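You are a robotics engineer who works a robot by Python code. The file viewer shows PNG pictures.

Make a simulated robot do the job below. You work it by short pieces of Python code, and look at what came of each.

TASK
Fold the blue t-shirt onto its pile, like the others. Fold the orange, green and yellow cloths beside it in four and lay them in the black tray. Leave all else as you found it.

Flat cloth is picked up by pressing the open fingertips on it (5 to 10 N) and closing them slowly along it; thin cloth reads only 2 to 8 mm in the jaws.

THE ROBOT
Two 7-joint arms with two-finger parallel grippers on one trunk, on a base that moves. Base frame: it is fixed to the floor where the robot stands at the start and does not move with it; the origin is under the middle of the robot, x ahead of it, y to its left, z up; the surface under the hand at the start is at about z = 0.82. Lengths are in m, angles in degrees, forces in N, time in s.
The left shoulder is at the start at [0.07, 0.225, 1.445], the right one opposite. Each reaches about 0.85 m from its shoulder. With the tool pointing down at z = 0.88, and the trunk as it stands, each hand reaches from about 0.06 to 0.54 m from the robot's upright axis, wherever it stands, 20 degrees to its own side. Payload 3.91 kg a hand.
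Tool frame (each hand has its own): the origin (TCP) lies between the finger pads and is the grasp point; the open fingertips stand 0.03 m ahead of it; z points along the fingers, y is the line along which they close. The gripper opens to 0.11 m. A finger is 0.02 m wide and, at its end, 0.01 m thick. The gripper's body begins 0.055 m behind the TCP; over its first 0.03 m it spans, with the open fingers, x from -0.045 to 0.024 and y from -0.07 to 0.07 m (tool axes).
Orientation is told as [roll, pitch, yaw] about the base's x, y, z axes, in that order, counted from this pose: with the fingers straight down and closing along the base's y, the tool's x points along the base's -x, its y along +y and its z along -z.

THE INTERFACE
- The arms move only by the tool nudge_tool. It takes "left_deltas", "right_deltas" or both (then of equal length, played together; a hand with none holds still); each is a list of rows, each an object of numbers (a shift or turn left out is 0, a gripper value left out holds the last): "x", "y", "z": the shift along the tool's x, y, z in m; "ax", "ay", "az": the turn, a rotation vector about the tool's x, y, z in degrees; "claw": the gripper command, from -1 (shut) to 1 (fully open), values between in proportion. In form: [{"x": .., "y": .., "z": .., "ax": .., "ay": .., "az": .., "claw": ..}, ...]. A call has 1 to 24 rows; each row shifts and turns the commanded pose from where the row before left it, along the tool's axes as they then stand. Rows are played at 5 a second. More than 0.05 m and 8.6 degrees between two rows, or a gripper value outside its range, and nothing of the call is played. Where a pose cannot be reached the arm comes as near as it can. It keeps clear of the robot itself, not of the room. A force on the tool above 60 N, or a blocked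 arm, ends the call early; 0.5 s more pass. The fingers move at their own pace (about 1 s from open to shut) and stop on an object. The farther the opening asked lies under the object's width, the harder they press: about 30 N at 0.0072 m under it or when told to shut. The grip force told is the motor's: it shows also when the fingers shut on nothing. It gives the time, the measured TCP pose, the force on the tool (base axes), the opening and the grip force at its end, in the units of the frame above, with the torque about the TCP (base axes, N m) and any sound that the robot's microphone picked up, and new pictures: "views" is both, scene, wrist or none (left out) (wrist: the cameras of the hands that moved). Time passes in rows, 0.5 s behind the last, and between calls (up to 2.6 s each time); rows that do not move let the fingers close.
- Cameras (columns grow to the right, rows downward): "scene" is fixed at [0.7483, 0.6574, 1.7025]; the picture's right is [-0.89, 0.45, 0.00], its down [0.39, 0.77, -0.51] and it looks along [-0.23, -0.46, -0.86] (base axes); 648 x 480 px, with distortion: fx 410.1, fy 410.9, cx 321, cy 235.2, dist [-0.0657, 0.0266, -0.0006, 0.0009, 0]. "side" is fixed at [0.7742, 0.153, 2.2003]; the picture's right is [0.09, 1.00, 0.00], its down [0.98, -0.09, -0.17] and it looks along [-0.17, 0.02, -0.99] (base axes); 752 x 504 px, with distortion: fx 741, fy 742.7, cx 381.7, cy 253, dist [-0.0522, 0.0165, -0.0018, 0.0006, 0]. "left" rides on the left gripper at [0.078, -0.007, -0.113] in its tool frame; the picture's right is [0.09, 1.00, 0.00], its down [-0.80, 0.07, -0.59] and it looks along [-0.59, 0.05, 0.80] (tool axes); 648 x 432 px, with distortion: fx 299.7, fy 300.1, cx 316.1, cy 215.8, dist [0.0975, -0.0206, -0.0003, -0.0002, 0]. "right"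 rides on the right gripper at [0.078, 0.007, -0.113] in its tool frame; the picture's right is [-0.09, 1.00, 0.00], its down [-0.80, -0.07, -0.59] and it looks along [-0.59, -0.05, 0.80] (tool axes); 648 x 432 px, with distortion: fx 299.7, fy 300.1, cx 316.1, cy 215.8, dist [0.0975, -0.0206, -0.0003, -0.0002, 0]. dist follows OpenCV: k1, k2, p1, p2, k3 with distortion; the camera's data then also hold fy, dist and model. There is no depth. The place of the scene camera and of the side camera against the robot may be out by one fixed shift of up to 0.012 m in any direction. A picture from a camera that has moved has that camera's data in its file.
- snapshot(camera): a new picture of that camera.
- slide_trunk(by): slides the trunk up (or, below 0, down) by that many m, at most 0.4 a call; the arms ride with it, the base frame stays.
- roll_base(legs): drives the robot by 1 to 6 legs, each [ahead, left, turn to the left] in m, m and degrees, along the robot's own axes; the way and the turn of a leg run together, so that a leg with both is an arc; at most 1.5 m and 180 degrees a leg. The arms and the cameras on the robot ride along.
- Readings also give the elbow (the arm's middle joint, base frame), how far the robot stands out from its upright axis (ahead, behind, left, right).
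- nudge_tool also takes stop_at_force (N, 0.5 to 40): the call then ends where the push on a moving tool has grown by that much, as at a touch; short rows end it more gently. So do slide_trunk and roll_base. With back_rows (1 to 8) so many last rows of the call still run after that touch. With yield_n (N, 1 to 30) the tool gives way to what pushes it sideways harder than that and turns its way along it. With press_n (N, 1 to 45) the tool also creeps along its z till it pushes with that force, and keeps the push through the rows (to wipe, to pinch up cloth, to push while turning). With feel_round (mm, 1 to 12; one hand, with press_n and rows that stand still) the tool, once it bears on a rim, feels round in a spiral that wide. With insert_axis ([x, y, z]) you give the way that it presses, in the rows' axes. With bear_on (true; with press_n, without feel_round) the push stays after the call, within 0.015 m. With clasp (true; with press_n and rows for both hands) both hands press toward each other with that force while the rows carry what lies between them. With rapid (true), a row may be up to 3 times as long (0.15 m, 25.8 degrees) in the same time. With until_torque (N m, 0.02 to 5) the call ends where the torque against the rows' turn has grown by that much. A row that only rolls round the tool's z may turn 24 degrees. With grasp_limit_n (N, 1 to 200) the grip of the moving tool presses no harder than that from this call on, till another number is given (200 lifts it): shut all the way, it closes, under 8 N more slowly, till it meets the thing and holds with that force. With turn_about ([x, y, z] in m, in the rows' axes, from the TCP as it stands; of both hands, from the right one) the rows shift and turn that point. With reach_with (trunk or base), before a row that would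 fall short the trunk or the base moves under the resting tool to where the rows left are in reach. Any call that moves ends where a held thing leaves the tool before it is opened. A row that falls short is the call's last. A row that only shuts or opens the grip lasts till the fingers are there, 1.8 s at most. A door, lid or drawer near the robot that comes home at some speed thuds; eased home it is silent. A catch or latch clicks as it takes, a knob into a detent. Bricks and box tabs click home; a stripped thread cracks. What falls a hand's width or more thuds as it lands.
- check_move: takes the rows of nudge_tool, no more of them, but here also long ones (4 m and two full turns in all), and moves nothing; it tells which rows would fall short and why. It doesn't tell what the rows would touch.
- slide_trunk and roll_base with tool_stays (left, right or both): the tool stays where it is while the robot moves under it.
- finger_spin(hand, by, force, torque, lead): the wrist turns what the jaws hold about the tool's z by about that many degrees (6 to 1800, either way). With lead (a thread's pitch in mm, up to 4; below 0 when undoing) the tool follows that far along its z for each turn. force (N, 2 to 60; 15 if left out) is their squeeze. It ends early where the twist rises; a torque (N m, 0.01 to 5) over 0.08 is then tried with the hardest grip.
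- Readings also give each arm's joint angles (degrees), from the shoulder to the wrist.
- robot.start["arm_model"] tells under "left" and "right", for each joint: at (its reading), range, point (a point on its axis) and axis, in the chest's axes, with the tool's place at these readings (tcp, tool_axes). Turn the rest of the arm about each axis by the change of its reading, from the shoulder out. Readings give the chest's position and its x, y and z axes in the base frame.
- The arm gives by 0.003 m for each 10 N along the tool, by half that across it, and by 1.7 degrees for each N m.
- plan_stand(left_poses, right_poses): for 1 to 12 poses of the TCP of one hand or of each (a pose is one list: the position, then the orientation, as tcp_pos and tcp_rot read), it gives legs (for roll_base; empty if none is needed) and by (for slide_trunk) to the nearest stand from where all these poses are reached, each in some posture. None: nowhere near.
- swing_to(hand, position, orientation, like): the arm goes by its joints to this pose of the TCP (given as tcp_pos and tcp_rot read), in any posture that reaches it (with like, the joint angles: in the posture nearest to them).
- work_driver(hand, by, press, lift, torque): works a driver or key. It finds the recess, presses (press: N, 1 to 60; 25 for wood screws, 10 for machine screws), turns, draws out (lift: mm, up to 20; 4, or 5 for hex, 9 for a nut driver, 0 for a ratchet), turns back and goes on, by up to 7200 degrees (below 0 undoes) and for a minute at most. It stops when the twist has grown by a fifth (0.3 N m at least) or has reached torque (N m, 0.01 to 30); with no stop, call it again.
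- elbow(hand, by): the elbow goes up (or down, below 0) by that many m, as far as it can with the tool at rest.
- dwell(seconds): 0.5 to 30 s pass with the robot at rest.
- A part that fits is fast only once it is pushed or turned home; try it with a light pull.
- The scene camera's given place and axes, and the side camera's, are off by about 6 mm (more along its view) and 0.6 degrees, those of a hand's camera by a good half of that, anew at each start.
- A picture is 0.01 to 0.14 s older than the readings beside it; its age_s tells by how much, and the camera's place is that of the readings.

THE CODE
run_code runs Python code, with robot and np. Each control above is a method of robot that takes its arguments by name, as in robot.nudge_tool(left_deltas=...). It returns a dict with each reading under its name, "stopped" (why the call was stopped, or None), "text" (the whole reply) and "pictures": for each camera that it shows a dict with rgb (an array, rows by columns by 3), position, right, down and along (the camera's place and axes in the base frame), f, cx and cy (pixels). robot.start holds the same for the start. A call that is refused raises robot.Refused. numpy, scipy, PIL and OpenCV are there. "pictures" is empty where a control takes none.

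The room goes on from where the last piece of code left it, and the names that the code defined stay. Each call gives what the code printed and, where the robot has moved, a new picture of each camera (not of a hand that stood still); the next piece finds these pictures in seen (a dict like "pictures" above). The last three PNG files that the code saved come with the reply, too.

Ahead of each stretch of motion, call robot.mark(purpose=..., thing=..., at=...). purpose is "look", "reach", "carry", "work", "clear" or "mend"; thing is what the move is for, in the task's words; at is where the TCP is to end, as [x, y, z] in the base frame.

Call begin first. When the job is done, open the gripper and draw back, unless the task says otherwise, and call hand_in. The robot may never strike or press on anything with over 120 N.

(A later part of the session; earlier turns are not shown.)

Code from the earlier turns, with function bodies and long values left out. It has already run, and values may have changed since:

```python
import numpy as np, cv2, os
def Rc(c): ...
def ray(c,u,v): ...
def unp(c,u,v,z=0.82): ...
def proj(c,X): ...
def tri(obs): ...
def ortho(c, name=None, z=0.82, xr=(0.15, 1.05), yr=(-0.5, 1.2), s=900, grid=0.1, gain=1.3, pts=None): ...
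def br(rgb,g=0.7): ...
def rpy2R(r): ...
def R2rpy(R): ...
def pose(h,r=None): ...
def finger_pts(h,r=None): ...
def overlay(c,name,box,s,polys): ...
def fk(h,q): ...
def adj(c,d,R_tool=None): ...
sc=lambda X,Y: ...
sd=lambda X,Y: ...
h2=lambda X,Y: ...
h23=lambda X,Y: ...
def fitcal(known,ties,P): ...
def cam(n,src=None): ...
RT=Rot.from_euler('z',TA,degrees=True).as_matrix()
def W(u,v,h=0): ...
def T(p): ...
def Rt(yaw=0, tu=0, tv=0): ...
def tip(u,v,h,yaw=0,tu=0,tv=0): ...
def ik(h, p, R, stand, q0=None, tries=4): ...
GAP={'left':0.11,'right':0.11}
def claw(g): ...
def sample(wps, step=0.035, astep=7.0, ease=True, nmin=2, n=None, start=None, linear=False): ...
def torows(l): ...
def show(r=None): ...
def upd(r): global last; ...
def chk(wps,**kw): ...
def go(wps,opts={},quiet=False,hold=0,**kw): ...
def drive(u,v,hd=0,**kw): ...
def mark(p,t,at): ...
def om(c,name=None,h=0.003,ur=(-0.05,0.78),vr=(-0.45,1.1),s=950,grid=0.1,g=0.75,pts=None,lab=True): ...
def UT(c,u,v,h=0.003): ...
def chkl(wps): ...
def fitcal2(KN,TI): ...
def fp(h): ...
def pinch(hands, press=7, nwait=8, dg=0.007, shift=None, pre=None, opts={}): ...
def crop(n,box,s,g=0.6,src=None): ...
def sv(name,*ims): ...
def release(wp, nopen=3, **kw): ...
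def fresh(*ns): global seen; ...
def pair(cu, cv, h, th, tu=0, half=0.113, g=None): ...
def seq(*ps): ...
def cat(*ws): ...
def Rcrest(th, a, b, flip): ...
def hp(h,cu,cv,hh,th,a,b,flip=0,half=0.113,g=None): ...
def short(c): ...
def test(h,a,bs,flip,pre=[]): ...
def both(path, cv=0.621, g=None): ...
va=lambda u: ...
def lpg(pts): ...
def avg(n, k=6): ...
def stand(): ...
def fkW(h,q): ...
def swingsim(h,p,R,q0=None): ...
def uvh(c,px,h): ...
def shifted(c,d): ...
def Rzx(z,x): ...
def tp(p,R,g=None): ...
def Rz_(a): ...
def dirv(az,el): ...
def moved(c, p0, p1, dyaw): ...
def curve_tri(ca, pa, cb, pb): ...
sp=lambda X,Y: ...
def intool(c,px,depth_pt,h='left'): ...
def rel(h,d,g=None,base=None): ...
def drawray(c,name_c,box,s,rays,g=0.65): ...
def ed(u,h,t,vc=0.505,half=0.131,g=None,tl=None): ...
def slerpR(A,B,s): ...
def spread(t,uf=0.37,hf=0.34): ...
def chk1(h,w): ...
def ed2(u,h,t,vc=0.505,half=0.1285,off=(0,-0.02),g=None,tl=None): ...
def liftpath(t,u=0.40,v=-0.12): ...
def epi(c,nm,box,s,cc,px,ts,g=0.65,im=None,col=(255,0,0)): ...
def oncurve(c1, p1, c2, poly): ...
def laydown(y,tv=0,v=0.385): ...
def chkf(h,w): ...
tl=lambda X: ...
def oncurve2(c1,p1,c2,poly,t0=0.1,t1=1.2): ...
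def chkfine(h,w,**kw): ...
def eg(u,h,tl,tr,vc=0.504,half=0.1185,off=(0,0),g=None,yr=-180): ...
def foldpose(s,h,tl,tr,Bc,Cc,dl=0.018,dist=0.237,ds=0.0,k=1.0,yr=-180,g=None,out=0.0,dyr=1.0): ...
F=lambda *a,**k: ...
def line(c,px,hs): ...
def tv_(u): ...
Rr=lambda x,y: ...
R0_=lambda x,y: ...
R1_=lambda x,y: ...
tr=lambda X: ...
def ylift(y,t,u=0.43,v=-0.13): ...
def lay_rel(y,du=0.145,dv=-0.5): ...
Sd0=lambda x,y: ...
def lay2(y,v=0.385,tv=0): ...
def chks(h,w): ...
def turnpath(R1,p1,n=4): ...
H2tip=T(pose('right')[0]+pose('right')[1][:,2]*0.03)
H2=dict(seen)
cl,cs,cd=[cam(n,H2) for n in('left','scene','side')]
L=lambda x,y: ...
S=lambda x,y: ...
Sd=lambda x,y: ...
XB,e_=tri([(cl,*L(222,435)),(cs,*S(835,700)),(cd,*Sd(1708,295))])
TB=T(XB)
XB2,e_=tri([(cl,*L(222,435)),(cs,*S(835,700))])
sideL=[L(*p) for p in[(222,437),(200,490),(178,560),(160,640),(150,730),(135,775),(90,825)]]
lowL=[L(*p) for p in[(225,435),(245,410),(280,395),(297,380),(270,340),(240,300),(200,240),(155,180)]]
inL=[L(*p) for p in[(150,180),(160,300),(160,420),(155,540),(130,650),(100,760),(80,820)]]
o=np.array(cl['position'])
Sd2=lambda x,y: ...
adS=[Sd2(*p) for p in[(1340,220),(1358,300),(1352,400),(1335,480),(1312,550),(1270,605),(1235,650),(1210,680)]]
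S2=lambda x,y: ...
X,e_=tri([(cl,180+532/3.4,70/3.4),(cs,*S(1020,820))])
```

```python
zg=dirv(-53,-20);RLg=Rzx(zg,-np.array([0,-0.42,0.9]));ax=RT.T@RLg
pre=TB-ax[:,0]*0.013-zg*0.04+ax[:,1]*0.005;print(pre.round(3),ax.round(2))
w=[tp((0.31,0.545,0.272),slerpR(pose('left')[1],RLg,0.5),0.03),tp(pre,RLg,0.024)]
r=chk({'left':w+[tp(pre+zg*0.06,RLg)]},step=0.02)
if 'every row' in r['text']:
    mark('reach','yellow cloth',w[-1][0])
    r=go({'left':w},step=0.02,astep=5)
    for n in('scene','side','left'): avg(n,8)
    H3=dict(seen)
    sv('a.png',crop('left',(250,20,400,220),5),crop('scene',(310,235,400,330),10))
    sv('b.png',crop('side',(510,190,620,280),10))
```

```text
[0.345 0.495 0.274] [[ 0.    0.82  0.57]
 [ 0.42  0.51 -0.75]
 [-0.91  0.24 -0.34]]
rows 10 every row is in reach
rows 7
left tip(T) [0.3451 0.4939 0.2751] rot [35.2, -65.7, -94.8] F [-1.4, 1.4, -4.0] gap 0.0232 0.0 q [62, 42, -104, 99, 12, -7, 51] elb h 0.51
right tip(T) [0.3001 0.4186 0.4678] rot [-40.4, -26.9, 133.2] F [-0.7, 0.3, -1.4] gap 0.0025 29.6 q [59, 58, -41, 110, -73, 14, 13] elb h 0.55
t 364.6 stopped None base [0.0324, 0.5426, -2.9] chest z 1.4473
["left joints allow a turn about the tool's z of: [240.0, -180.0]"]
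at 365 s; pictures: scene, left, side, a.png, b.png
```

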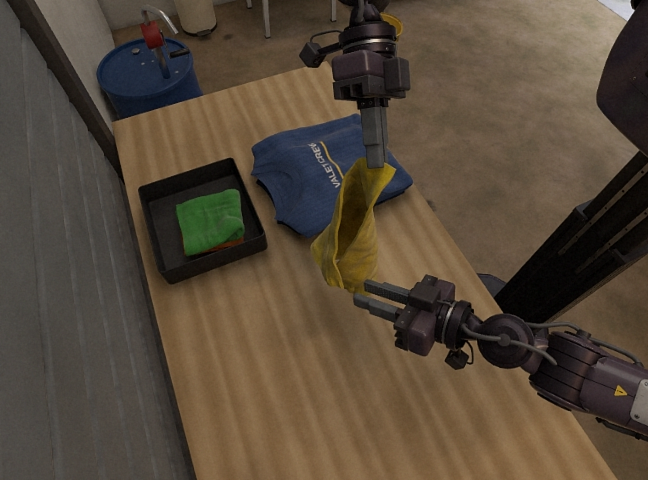

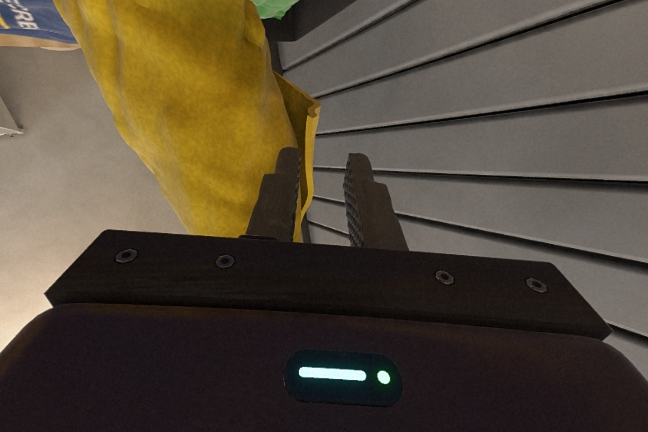

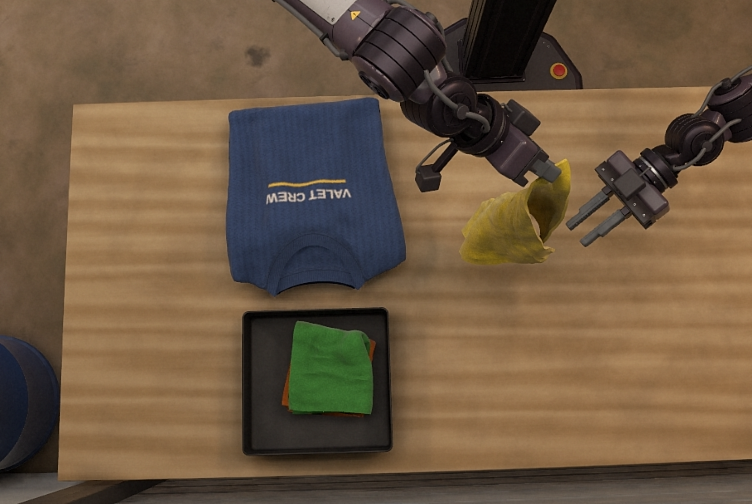

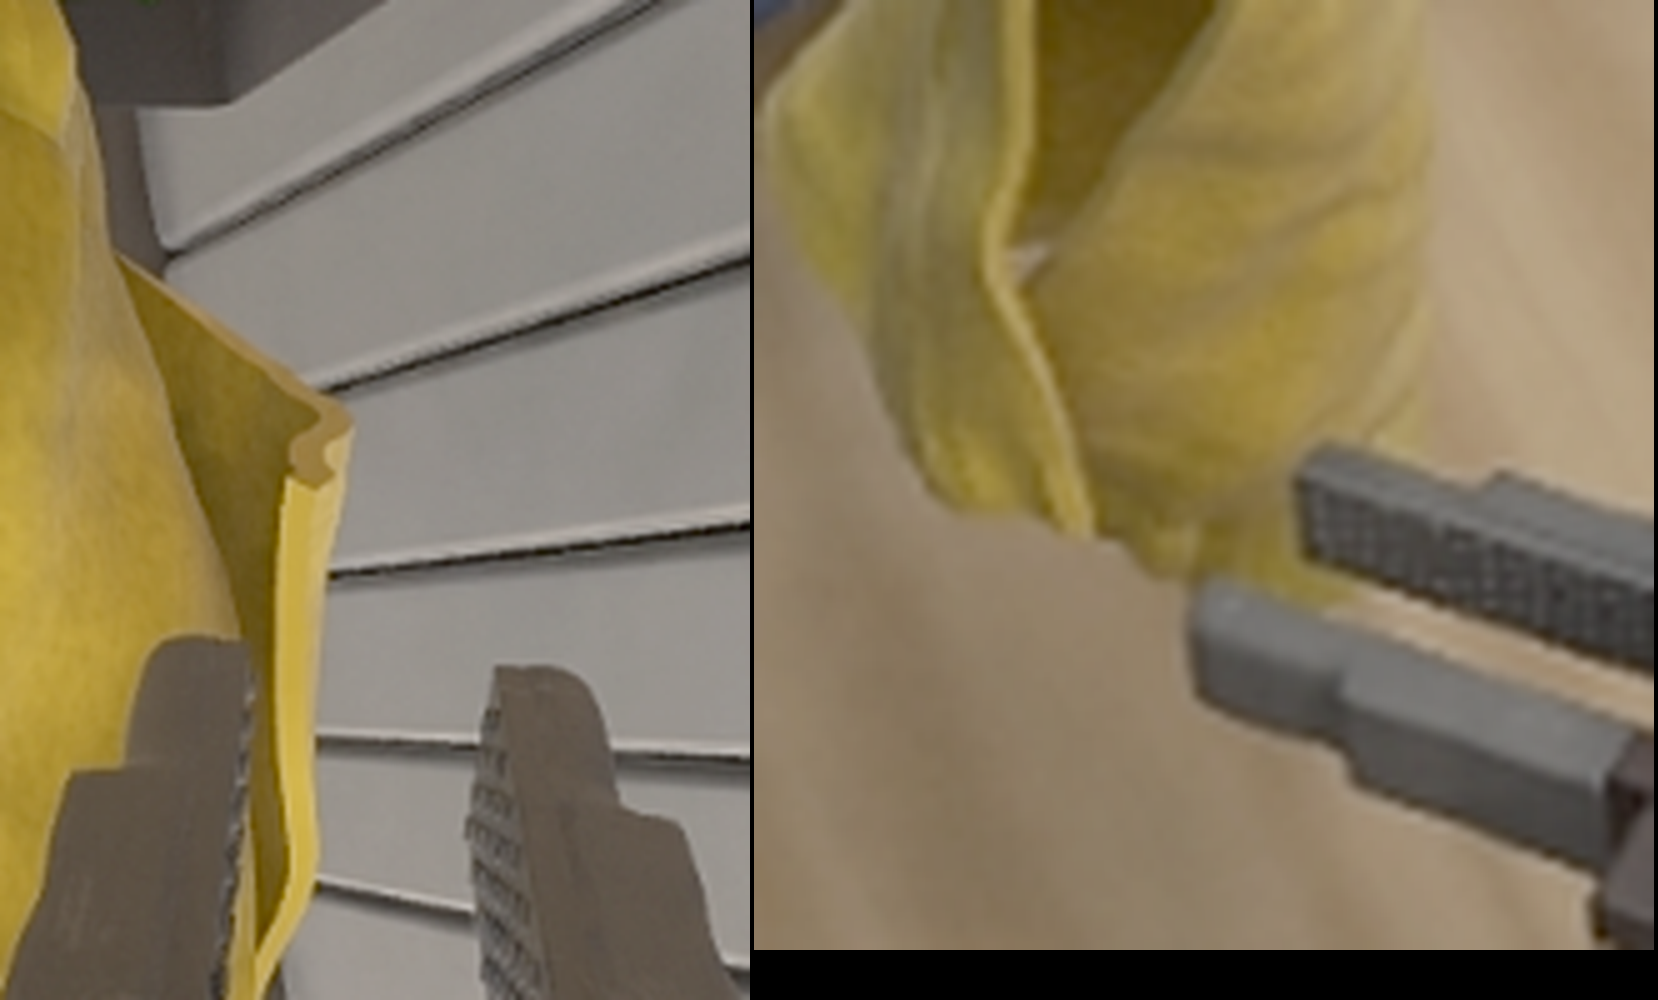

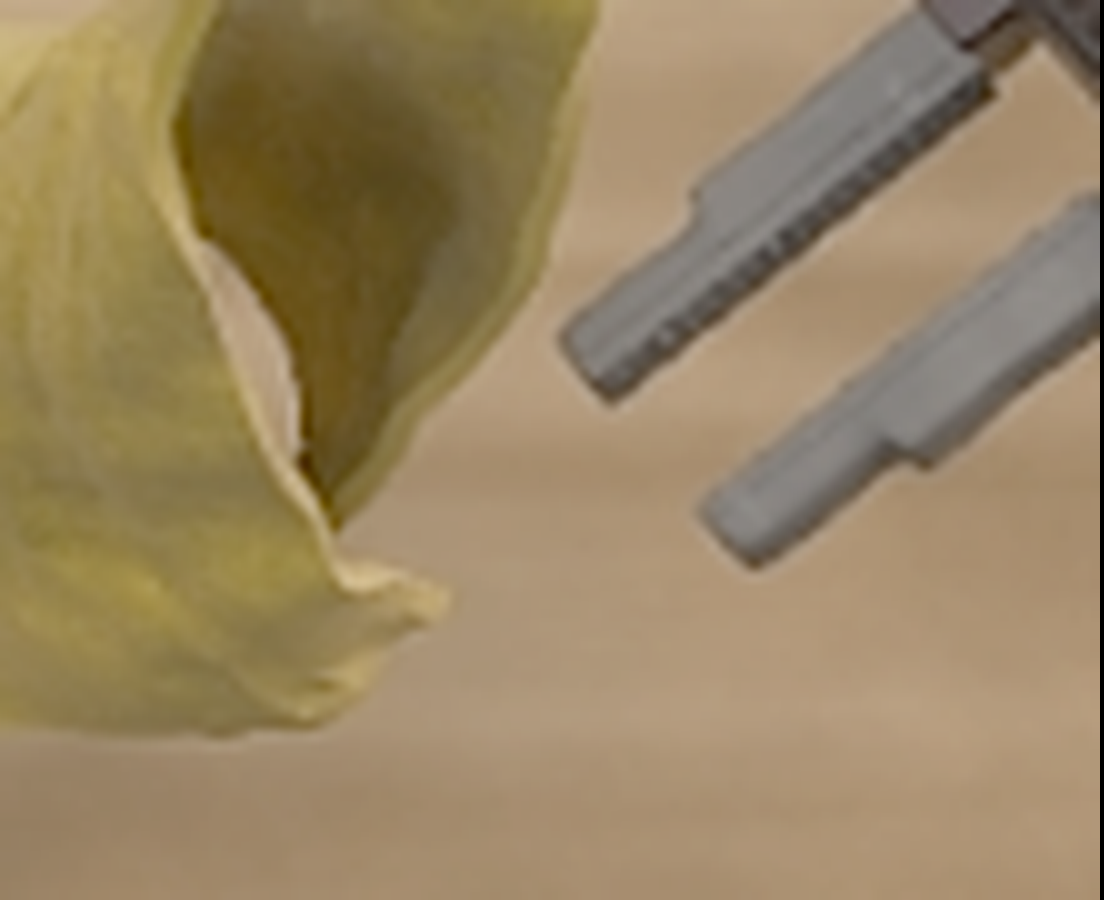

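```python
cl,cs,cd=[cam(n,H3) for n in('left','scene','side')]
L=lambda x,y:(250+x/5-0.5,20+y/5-0.5);S=lambda x,y:(310+(x-754)/10-0.5,235+y/10-0.5);Sd=lambda x,y:(510+x/10-0.5,190+y/10-0.5)
pL,RL=pose('left');tl=lambda X:(RL.T@(X-pL)).round(4)
XB,e_=tri([(cl,*L(302,482)),(cs,*S(1080,533)),(cd,*Sd(447,598))]);print('B',T(XB).round(4),tl(XB),np.round(e_,4))
sideL=[L(*p) for p in[(298,485),(290,560),(285,660),(290,760),(300,850),(290,920),(262,985)]]
for p in[(1072,480),(1058,420),(1035,360),(1008,300)]:
    X,d=oncurve2(cs,S(*p),cl,sideL,0.6,1.0);print('side edge',tl(X),round(d,1))
for p in[(130,285),(165,395),(195,490),(225,580),(238,630)]:
    print('inner silhouette',[intool(cl,L(*p),pL+RL[:,2]*z)[0].tolist() for z in(0.08,0.095,0.11)])
print('low',[intool(cl,L(*p),pL+RL[:,2]*z)[0].tolist() for p,z in[((305,445),0.08),((340,415),0.095)]])
```

```text
B [0.3614 0.4668 0.2479] [ 0.0138 -0.0067  0.0688] [0.0005 0.0003 0.0006]
side edge [ 0.0033 -0.008   0.0692] 0.1
side edge [-0.0101 -0.0077  0.0696] 0.2
side edge [-0.0239 -0.0062  0.0708] 0.2
side edge [-0.038  -0.0038  0.0721] 0.2
inner silhouette [[0.03, -0.0285, 0.08], [0.0267, -0.0301, 0.095], [0.0233, -0.0317, 0.11]]
inner silhouette [[0.0185, -0.0243, 0.08], [0.0142, -0.0256, 0.095], [0.0099, -0.0269, 0.11]]
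inner silhouette [[0.0075, -0.0204, 0.08], [0.0024, -0.0214, 0.095], [-0.0028, -0.0224, 0.11]]
inner silhouette [[-0.0037, -0.0162, 0.08], [-0.0098, -0.0168, 0.095], [-0.0158, -0.0175, 0.11]]
inner silhouette [[-0.0104, -0.0142, 0.08], [-0.017, -0.0147, 0.095], [-0.0236, -0.0151, 0.11]]
low [[0.0142, -0.0071, 0.08], [0.0138, -0.0027, 0.095]]
at 365 s; pictures: none, as the robot has not moved
```

```python
w=[rel('left',(0.001,-0.0012,0.03),0.024),rel('left',(0.001,-0.0012,0.059),0.024)]
mark('reach','yellow cloth',w[-1][0])
o=sample({'left':w},step=0.014);rows=torows(o['left'])+[dict(claw=claw(0.024)),dict(claw=-1.0),dict(claw=-1.0),dict(claw=-1.0)]
r=upd(robot.nudge_tool(left_deltas=rows));GAP['left']=0.0;show();print([l for l in r['text'].split('\n') if 'reach' in l])
for n in('scene','side','left'): avg(n,4)
sv('a.png',crop('left',(250,20,400,220),5),crop('scene',(300,235,390,330),10))
sv('b.png',crop('side',(510,190,620,280),10))
```

```text
left tip(T) [0.3774 0.4493 0.2546] rot [34.8, -65.7, -94.4] F [-2.3, 2.0, -2.9] gap 0.0025 29.2 q [61, 31, -103, 87, 12, -6, 53] elb h 0.49
right tip(T) [0.3002 0.4182 0.4676] rot [-40.4, -26.9, 133.2] F [-0.6, 0.2, -1.4] gap 0.0025 30.0 q [59, 58, -41, 110, -74, 14, 13] elb h 0.55
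t 368.9 stopped None base [0.0324, 0.5426, -2.9] chest z 1.4468
[]
at 370 s; pictures: scene, left, side, a.png, b.png
```

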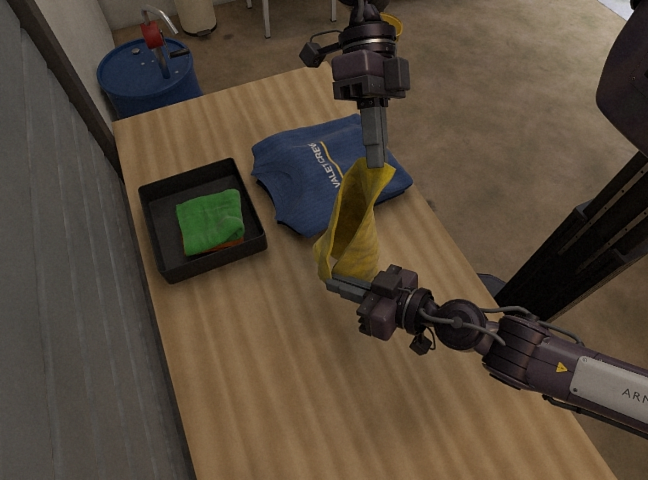

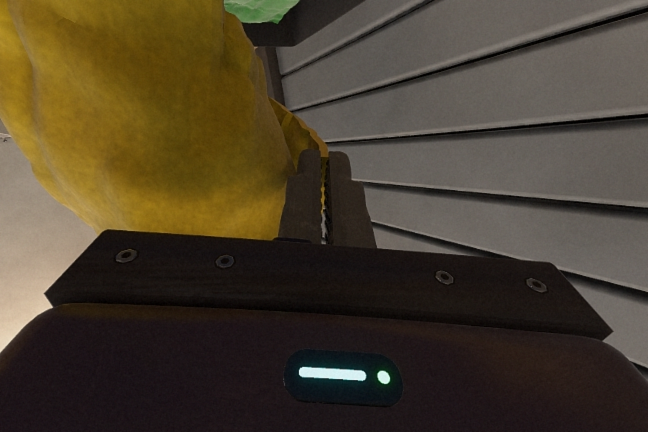

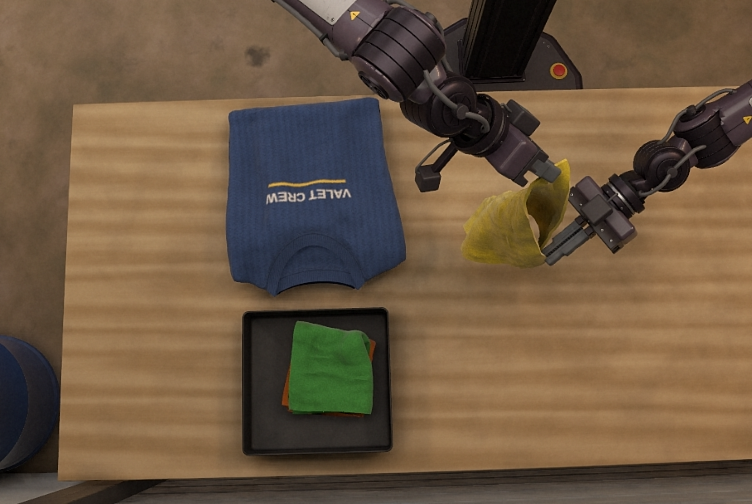

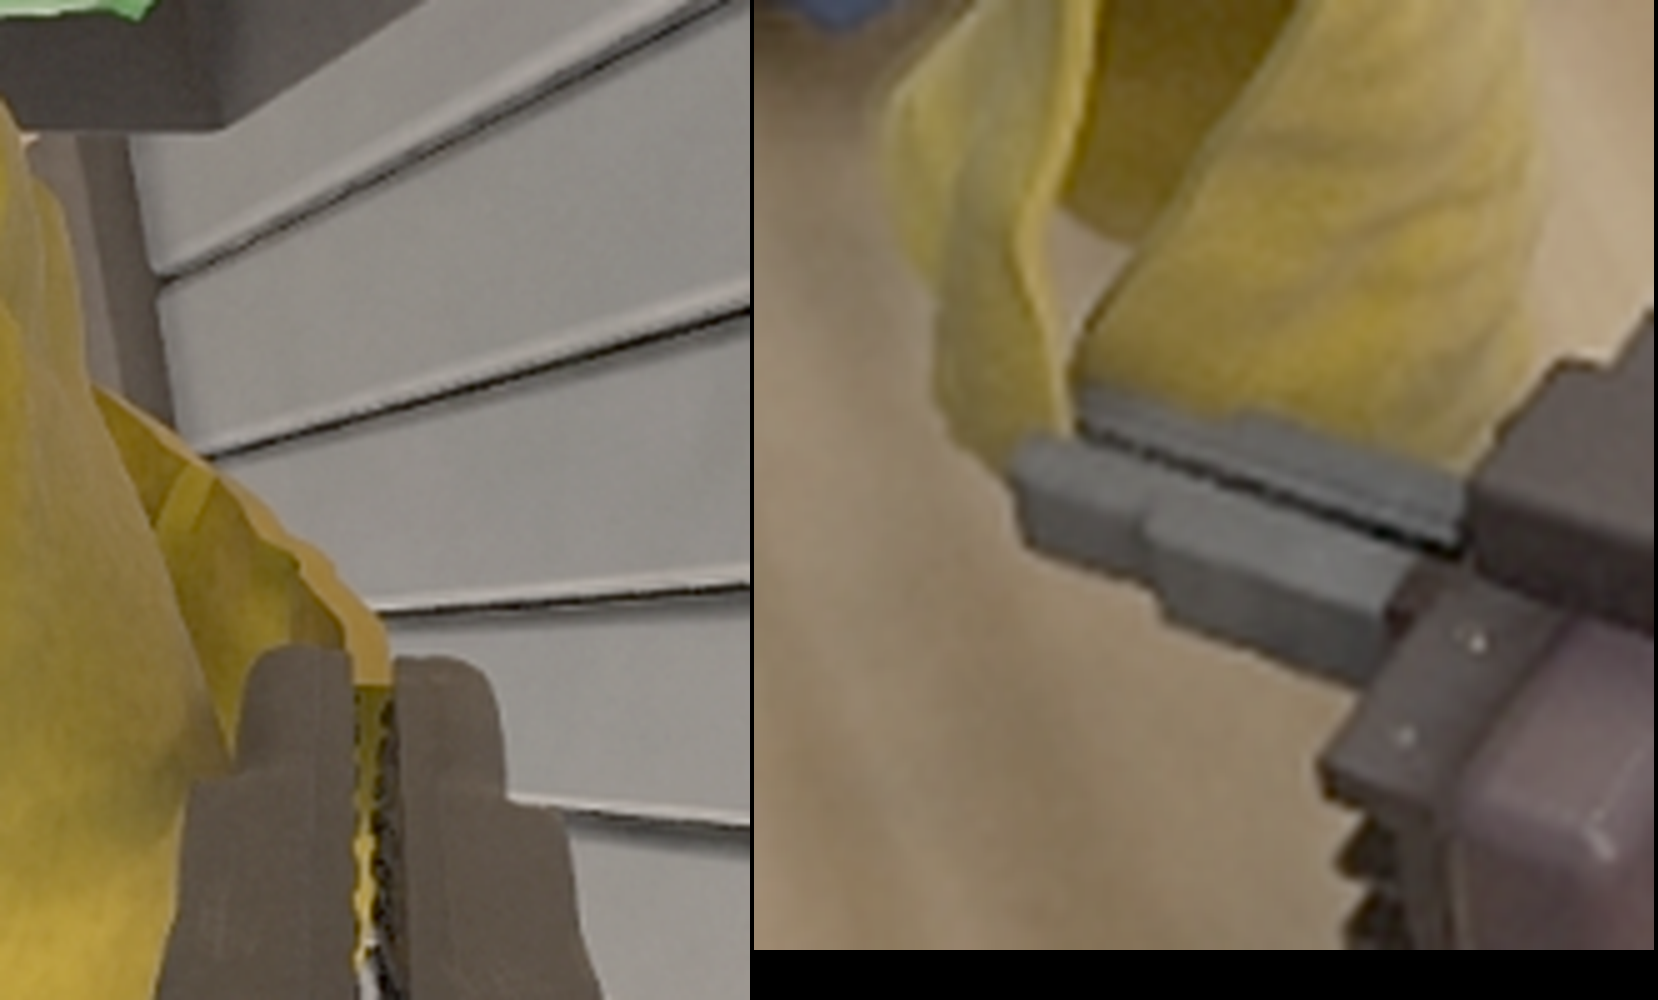

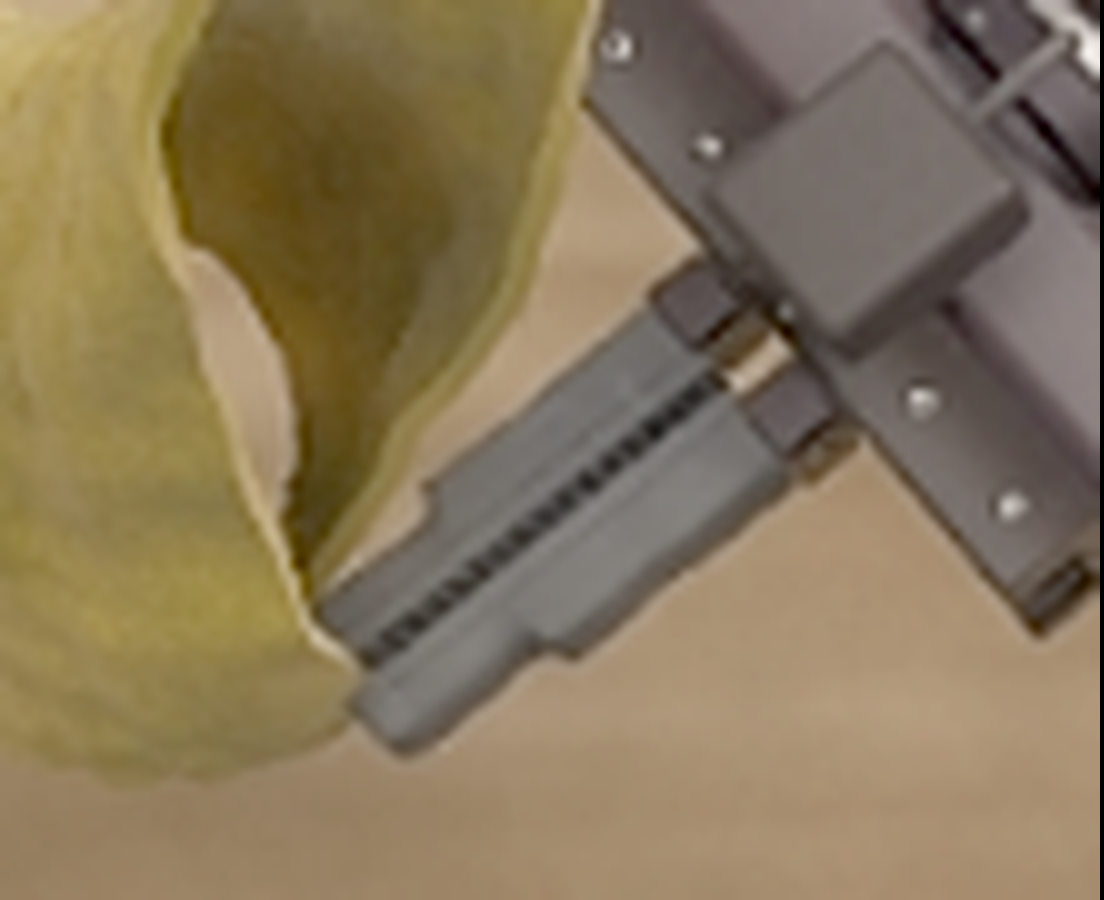

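```python
cl=cam('left');pL,RL=pose('left')
print([intool(cl,(324.5,156.5),pL+RL[:,2]*z)[0].tolist() for z in(0.01,0.015,0.02,0.025)])
RL0=RL;RLe=Rt(-90,45)
wp={'right':[tip(0.345,0.405,0.40,165,35,25),tip(0.382,0.392,0.33,215,45,10),tip(0.385,0.388,0.315,270,45)],
    'left':[tp((0.38,0.555,0.285),slerpR(RL0,RLe,0.45)),tp((0.385,0.61,0.308),slerpR(RL0,RLe,0.85)),tp((0.385,0.623,0.315),RLe)]}
o=sample(wp,astep=7.5,step=0.022)
print([round(float(np.linalg.norm(a_[0]+a_[1][:,2]*0.03-b[0]-b[1][:,2]*0.03)),3) for a_,b in zip(o['left'],o['right'])])
r=chk(wp,astep=7.5,step=0.022);ok='every row' in r['text']
print(chks('right',wp['right']+lay2(270)),chks('left',wp['left']+lay2(-90,0.623)))
```

```text
[[0.0165, 0.0, 0.01], [0.0141, 0.0003, 0.015], [0.0118, 0.0007, 0.02], [0.0094, 0.001, 0.025]]
[0.229, 0.222, 0.212, 0.204, 0.198, 0.194, 0.192, 0.192, 0.192, 0.193, 0.194, 0.197, 0.2, 0.205, 0.21, 0.215, 0.219, 0.221, 0.224, 0.226, 0.228, 0.23, 0.232, 0.234, 0.235, 0.235]
rows 25 every row is in reach
OK OK
at 370 s; pictures: scene, side
```

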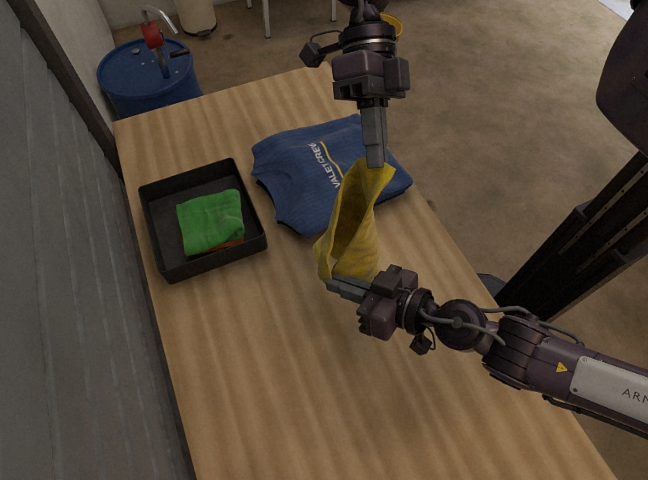

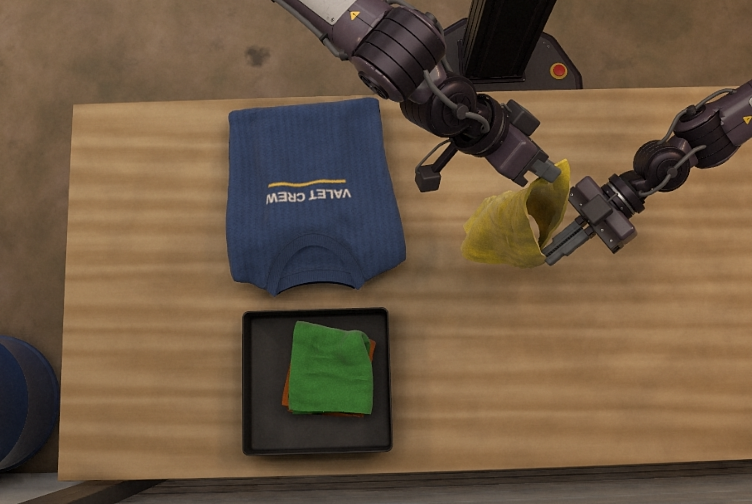

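```python
wp={'right':[tip(0.345,0.405,0.41,165,35,25),tip(0.382,0.392,0.34,215,45,10),tip(0.385,0.388,0.32,270,45)],
    'left':[tp((0.38,0.575,0.305),slerpR(RL0,RLe,0.5)),tp((0.385,0.615,0.32),slerpR(RL0,RLe,0.87)),tp((0.385,0.626,0.32),RLe)]}
o=sample(wp,astep=7.5,step=0.022)
print([round(float(np.linalg.norm(a_[0]+a_[1][:,2]*0.03-b[0]-b[1][:,2]*0.03)),3) for a_,b in zip(o['left'],o['right'])])
r=chk(wp,astep=7.5,step=0.022);ok='every row' in r['text']
c=chks('right',wp['right']+lay2(270));print(c)
if ok and c=='OK':
    mark('work','yellow cloth',wp['right'][-1][0])
    r=go(wp,astep=7.5,step=0.022)
```

```text
[0.229, 0.221, 0.211, 0.203, 0.199, 0.198, 0.199, 0.201, 0.203, 0.204, 0.205, 0.207, 0.21, 0.213, 0.217, 0.22, 0.224, 0.226, 0.228, 0.23, 0.232, 0.234, 0.235, 0.237, 0.238, 0.238]
rows 25 every row is in reach
OK
rows 25
left tip(T) [0.3845 0.6261 0.3197] rot [45.1, 0.2, -93.5] F [-0.7, 0.6, -2.8] gap 0.0025 30.0 q [90, 34, -105, 107, -57, -47, 63] elb h 0.62
right tip(T) [0.3845 0.3881 0.3199] rot [45.0, -0.3, -93.8] F [1.3, -0.5, 0.2] gap 0.0025 30.1 q [74, 47, -87, 111, -56, -52, -133] elb h 0.57
t 376.5 stopped None base [0.0324, 0.5426, -2.9] chest z 1.4463
["left joints allow a turn about the tool's z of: [260.0, -300.0]", "right joints allow a turn about the tool's z of: [360.0, -70.0]"]
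at 377 s; pictures: scene, right, left, side
```

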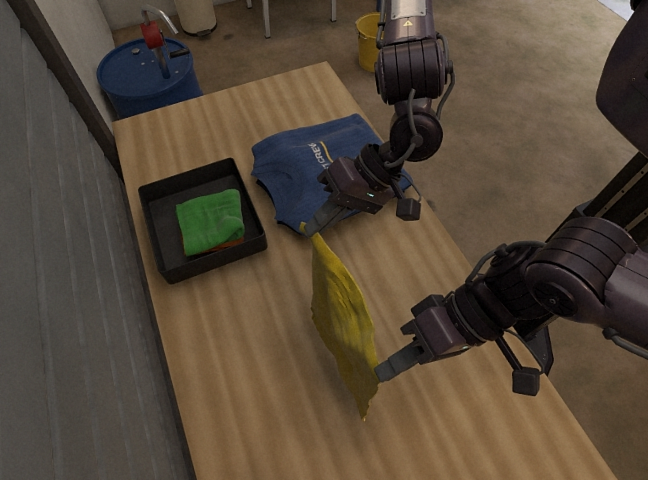

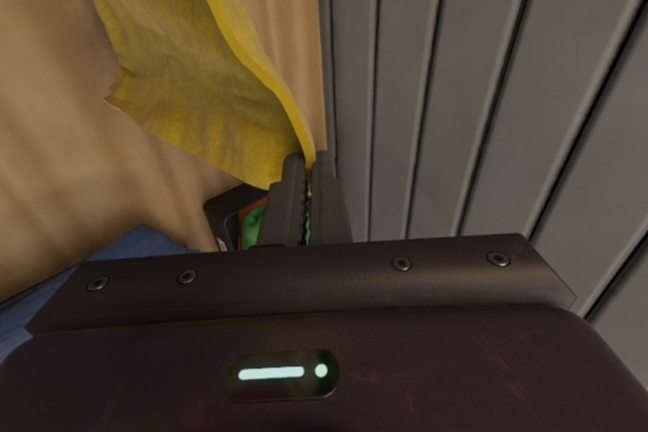

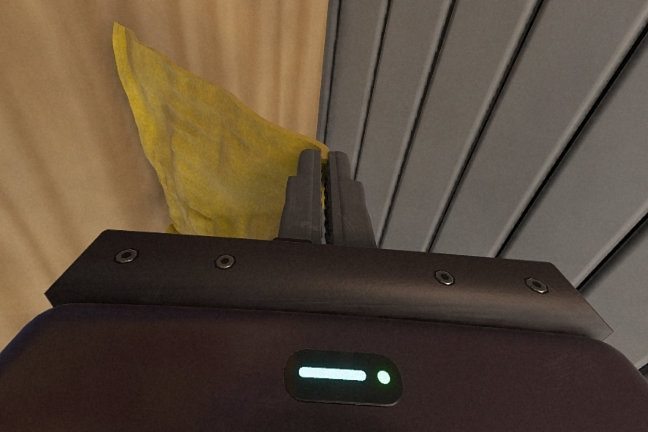

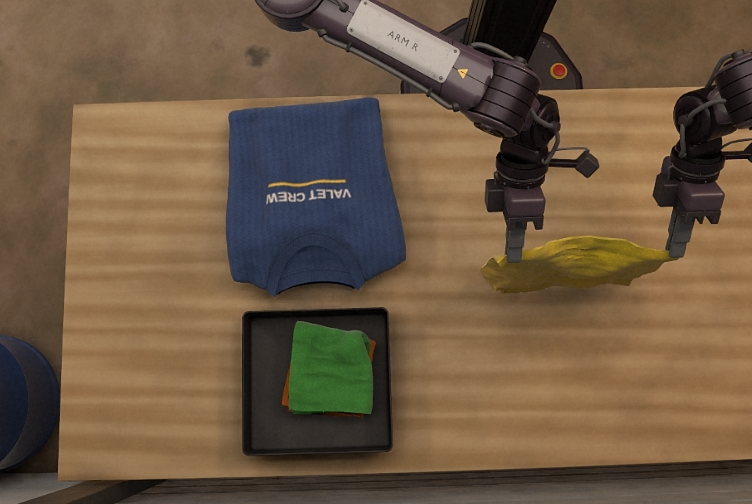

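```python
for n in('scene','side','left','right'): avg(n,5)
H4=dict(seen)
sv('a.png',crop('scene',(270,200,430,440),4),crop('side',(450,210,710,320),4))
sv('b.png',crop('left',(60,0,380,250),3),crop('right',(60,0,380,250),3))
```

```text
at 383 s; pictures: a.png, b.png
```

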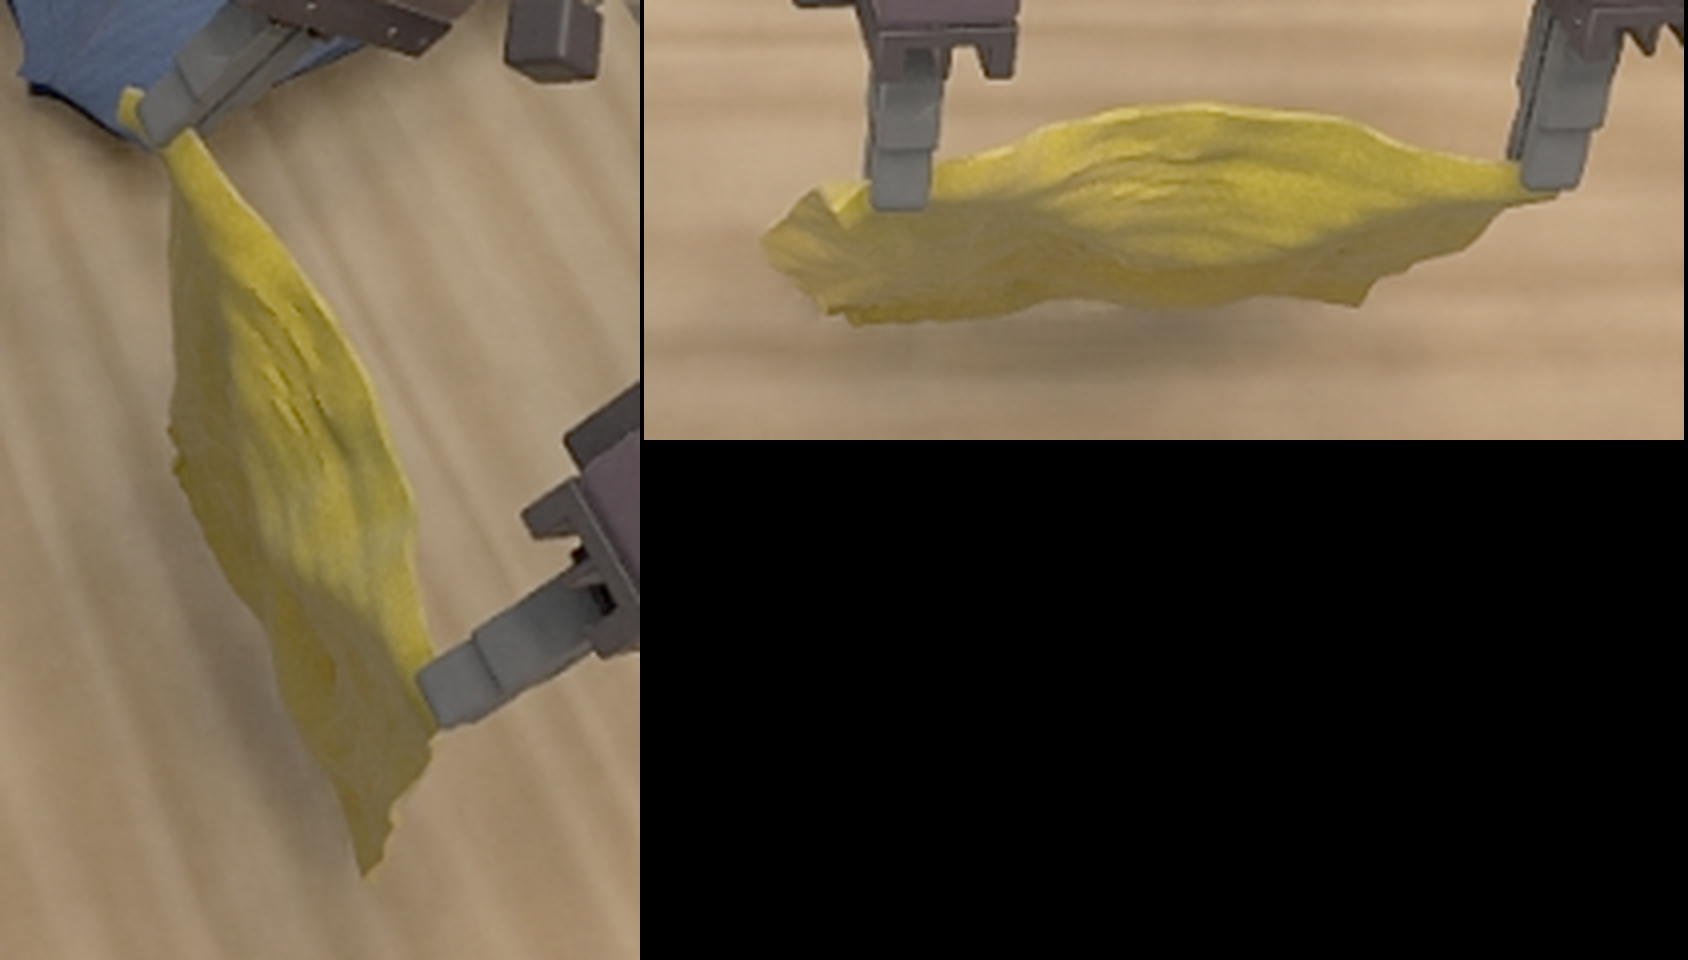

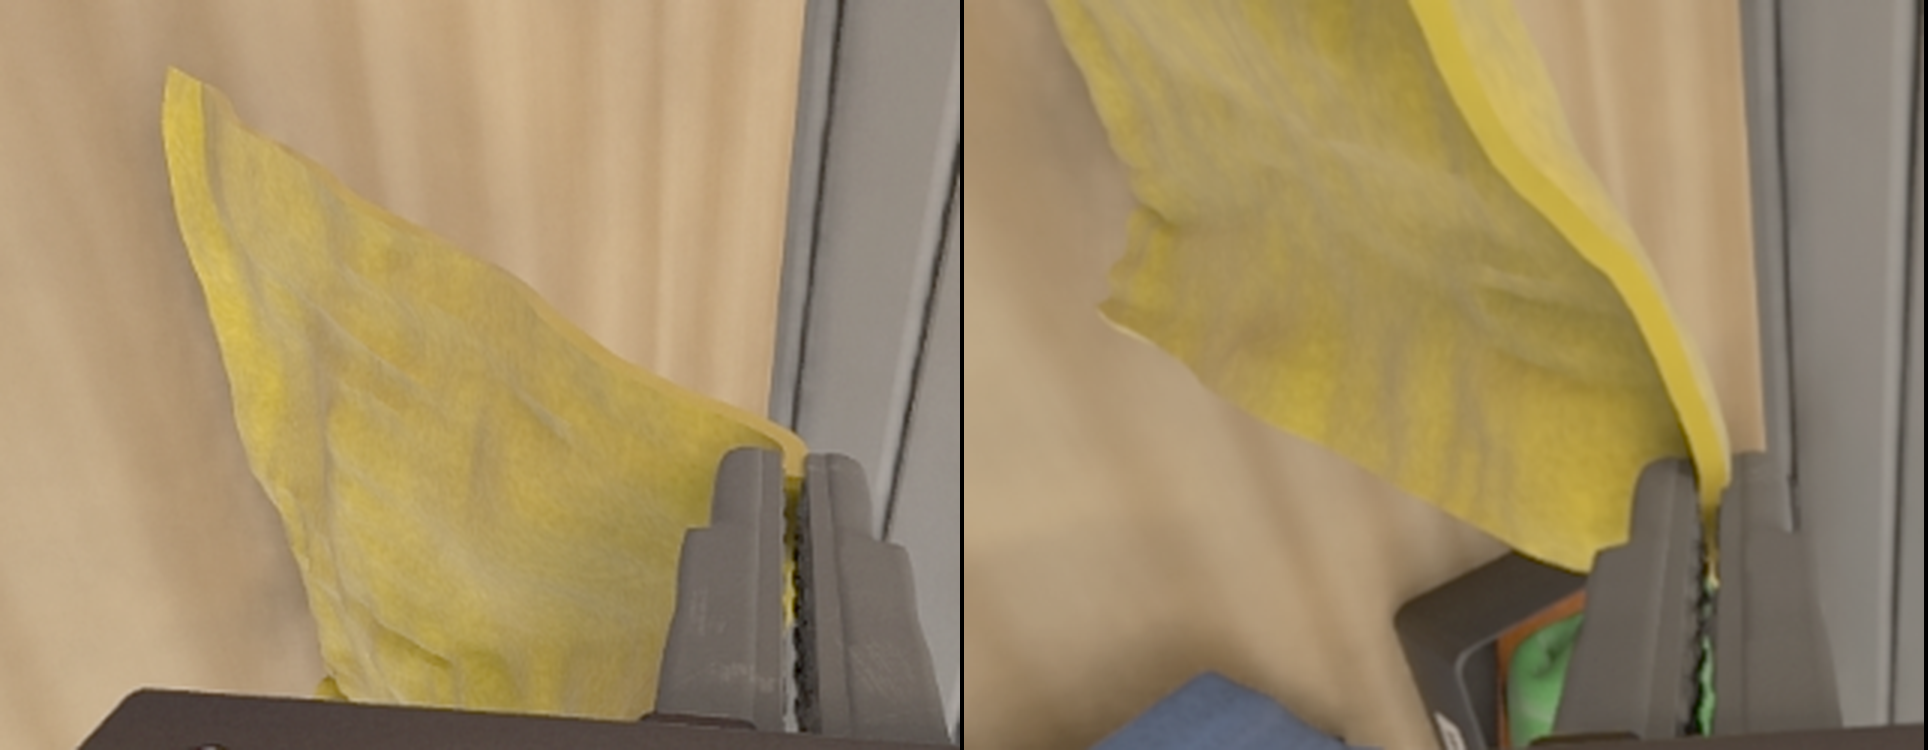

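```python
cl,cr,cs,cd=[cam(n,H4) for n in('left','right','scene','side')]
S=lambda x,y:(270+x/4-0.5,200+y/4-0.5)
Sd=lambda x,y:(450+(x-644)/4-0.5,210+y/4-0.5)
L=lambda x,y:(60+x/3-0.5,y/3-0.5)
Rr=lambda x,y:(60+(x-964)/3-0.5,y/3-0.5)
for nm,obs in dict(C=[(cs,*S(368,878)),(cd,*Sd(1358,305)),(cl,*L(172,68))],D=[(cs,*S(168,430)),(cd,*Sd(825,315)),(cr,*Rr(1100,310))],D2=[(cs,*S(168,430)),(cr,*Rr(1100,310))],A=[(cs,*S(122,92)),(cd,*Sd(820,188))]).items():
    X,e_=tri(obs);print(nm,T(X).round(4),np.round(e_,4))
topS=[S(*p) for p in[(190,130),(225,180),(265,230),(320,300),(365,380),(390,450),(412,500),(418,570),(425,620),(435,660)]]
P=[]
for p in[(935,165),(1000,148),(1060,122),(1130,106),(1200,105),(1280,112),(1350,121),(1410,146),(1470,159),(1520,164)]:
    X,d=oncurve2(cd,Sd(*p),cs,topS,1.0,1.3);P.append(T(X));print(T(X).round(3),round(d,1))
P=np.array(P);print('len',np.linalg.norm(np.diff(P,axis=0),axis=1).sum(),'chord',np.linalg.norm(P[0]-P[-1]))
```

```text
C [0.3959 0.6487 0.0405] [0.0033 0.0018 0.0023]
D [0.3839 0.3939 0.0232] [0.0074 0.0159 0.0217]
D2 [ 0.3821  0.3651 -0.0547] [0.0033 0.0033]
A [0.3854 0.3607 0.3123] [0.004 0.004]
[0.378 0.4   0.332] 0.9
[0.371 0.424 0.327] 0.0
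[0.358 0.453 0.303] 0.1
[0.35  0.484 0.287] 0.1
[0.338 0.529 0.226] 0.0
[0.365 0.52  0.35 ] 0.0
[0.379 0.528 0.399] 0.0
[0.368 0.588 0.29 ] 0.0
[0.375 0.609 0.293] 0.0
[0.383 0.614 0.326] 0.6
len 0.5376322002077996 chord 0.21487265407067602
at 383 s; pictures: none, as the robot has not moved
```

```python
for p in[(762,240),(825,315),(850,325),(820,188)]:
    X,e_=tri([(cd,*Sd(*p)),(cr,*Rr(1100,310))]);print(p,T(X).round(4),np.round(e_,4),((proj(cs,X)[0]+0.5-[270,200])*4).round())
for p,q in[((1140,205),(850,325)),((1140,205),(825,315)),((1112,145),(850,325))]:
    X,e_=tri([(cd,*Sd(*q)),(cr,*Rr(*p))]);print(p,q,T(X).round(4),np.round(e_,4),((proj(cs,X)[0]+0.5-[270,200])*4).round())
X,e_=tri([(cd,*Sd(825,315)),(cs,*S(168,430))]);print(T(X).round(4),e_,((proj(cr,X)[0]+0.5-[60,0])*3+[964,0]).round())
X,e_=tri([(cd,*Sd(850,325)),(cs,*S(174,468))]);print(T(X).round(4),e_,((proj(cr,X)[0]+0.5-[60,0])*3+[964,0]).round())
X,e_=tri([(cd,*Sd(843,228)),(cs,*S(120,95))]);print('A',T(X).round(4),e_)
```

```text
(762, 240) [0.3621 0.38   0.0445] [0.0038 0.0038] [204. 369.]
(825, 315) [0.3799 0.3933 0.0391] [0.0183 0.0183] [184. 407.]
(850, 325) [0.382  0.399  0.0516] [0.0237 0.0237] [185. 409.]
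(820, 188) [0.3498 0.3954 0.1142] [0.0025 0.0025] [239. 332.]
(1140, 205) (850, 325) [0.3953 0.4126 0.0369] [0.0051 0.0051] [172. 450.]
(1140, 205) (825, 315) [0.3932 0.4072 0.0301] [0.0008 0.0008] [172. 444.]
(1112, 145) (850, 325) [0.3968 0.4222 0.0135] [0.0019 0.0019] [177. 482.]
[0.3942 0.4042 0.0447] [0.00038414549175571554, 0.0003841454917558141] [1162.  221.]
[0.397  0.4185 0.0259] [0.00017884042659329307, 0.00017884042659350652] [1130.  166.]
A [0.395  0.3672 0.3209] [0.0025393979515908214, 0.002539397951590661]
at 383 s; pictures: none, as the robot has not moved
```

```python
def ey(u,h,t,vc=0.507,half=0.1218): return {'left':(*tip(u,vc+half,h,-90,t),None),'right':(*tip(u,vc-half,h,270,t),None)}
lay=seq(ey(0.383,0.292,44,half=0.121),ey(0.355,0.275,41),ey(0.30,0.256,34),ey(0.24,0.20,25),ey(0.172,0.14,15),ey(0.118,0.127,8))
fold=seq(ey(0.158,0.128,4),ey(0.198,0.12,0),ey(0.25,0.083,-5),ey(0.292,0.043,-8),ey(0.32,0.014,-10))
r=chk(lay,step=0.02);r2=chk(cat(lay,fold),step=0.022)
```

```text
rows 18 every row is in reach
rows 28 every row is in reach
at 383 s; pictures: scene, side
```

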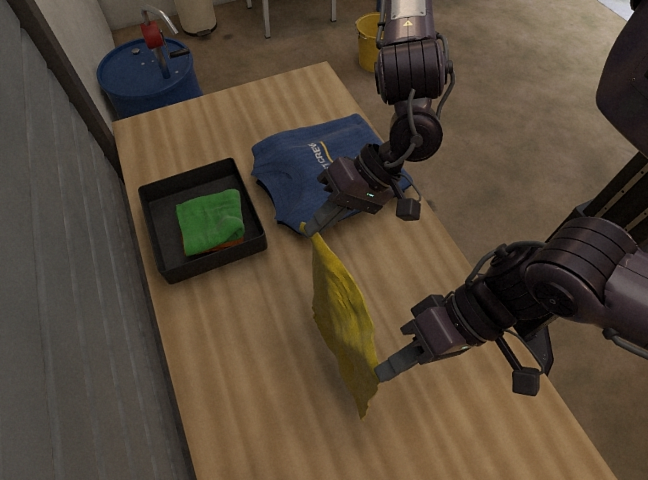

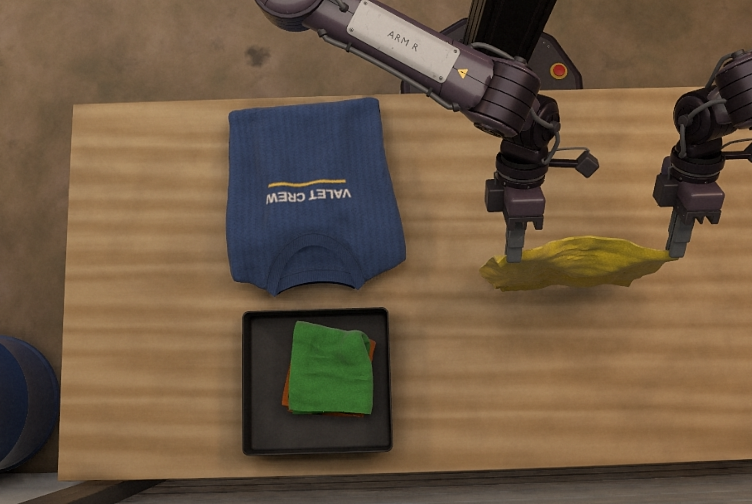

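```python
mark('work','yellow cloth',lay['right'][-1][0])
r=go(lay,step=0.02)
for n in('scene','side'): avg(n,4)
sv('a.png',om(cam('side'),None,0.003,(0.05,0.45),(0.28,0.76),1900,0.05),om(cam('scene'),None,0.003,(0.05,0.45),(0.28,0.76),1900,0.05))
```

```text
rows 18
left tip(T) [0.1178 0.6282 0.1272] rot [8.0, -0.1, -93.6] F [1.0, 0.6, -0.5] gap 0.0025 29.9 q [68, 33, -112, 114, -63, -38, 76] elb h 0.52
right tip(T) [0.1176 0.3846 0.1276] rot [7.9, -0.1, -93.4] F [1.3, 1.2, -2.0] gap 0.0025 29.9 q [54, 47, -96, 117, -66, -43, -117] elb h 0.5
t 387.3 stopped None base [0.0324, 0.5426, -2.9] chest z 1.4466
["left joints allow a turn about the tool's z of: [270.0, -110.0]", "right joints allow a turn about the tool's z of: [300.0, -70.0]"]
at 388 s; pictures: scene, right, left, side, a.png
```

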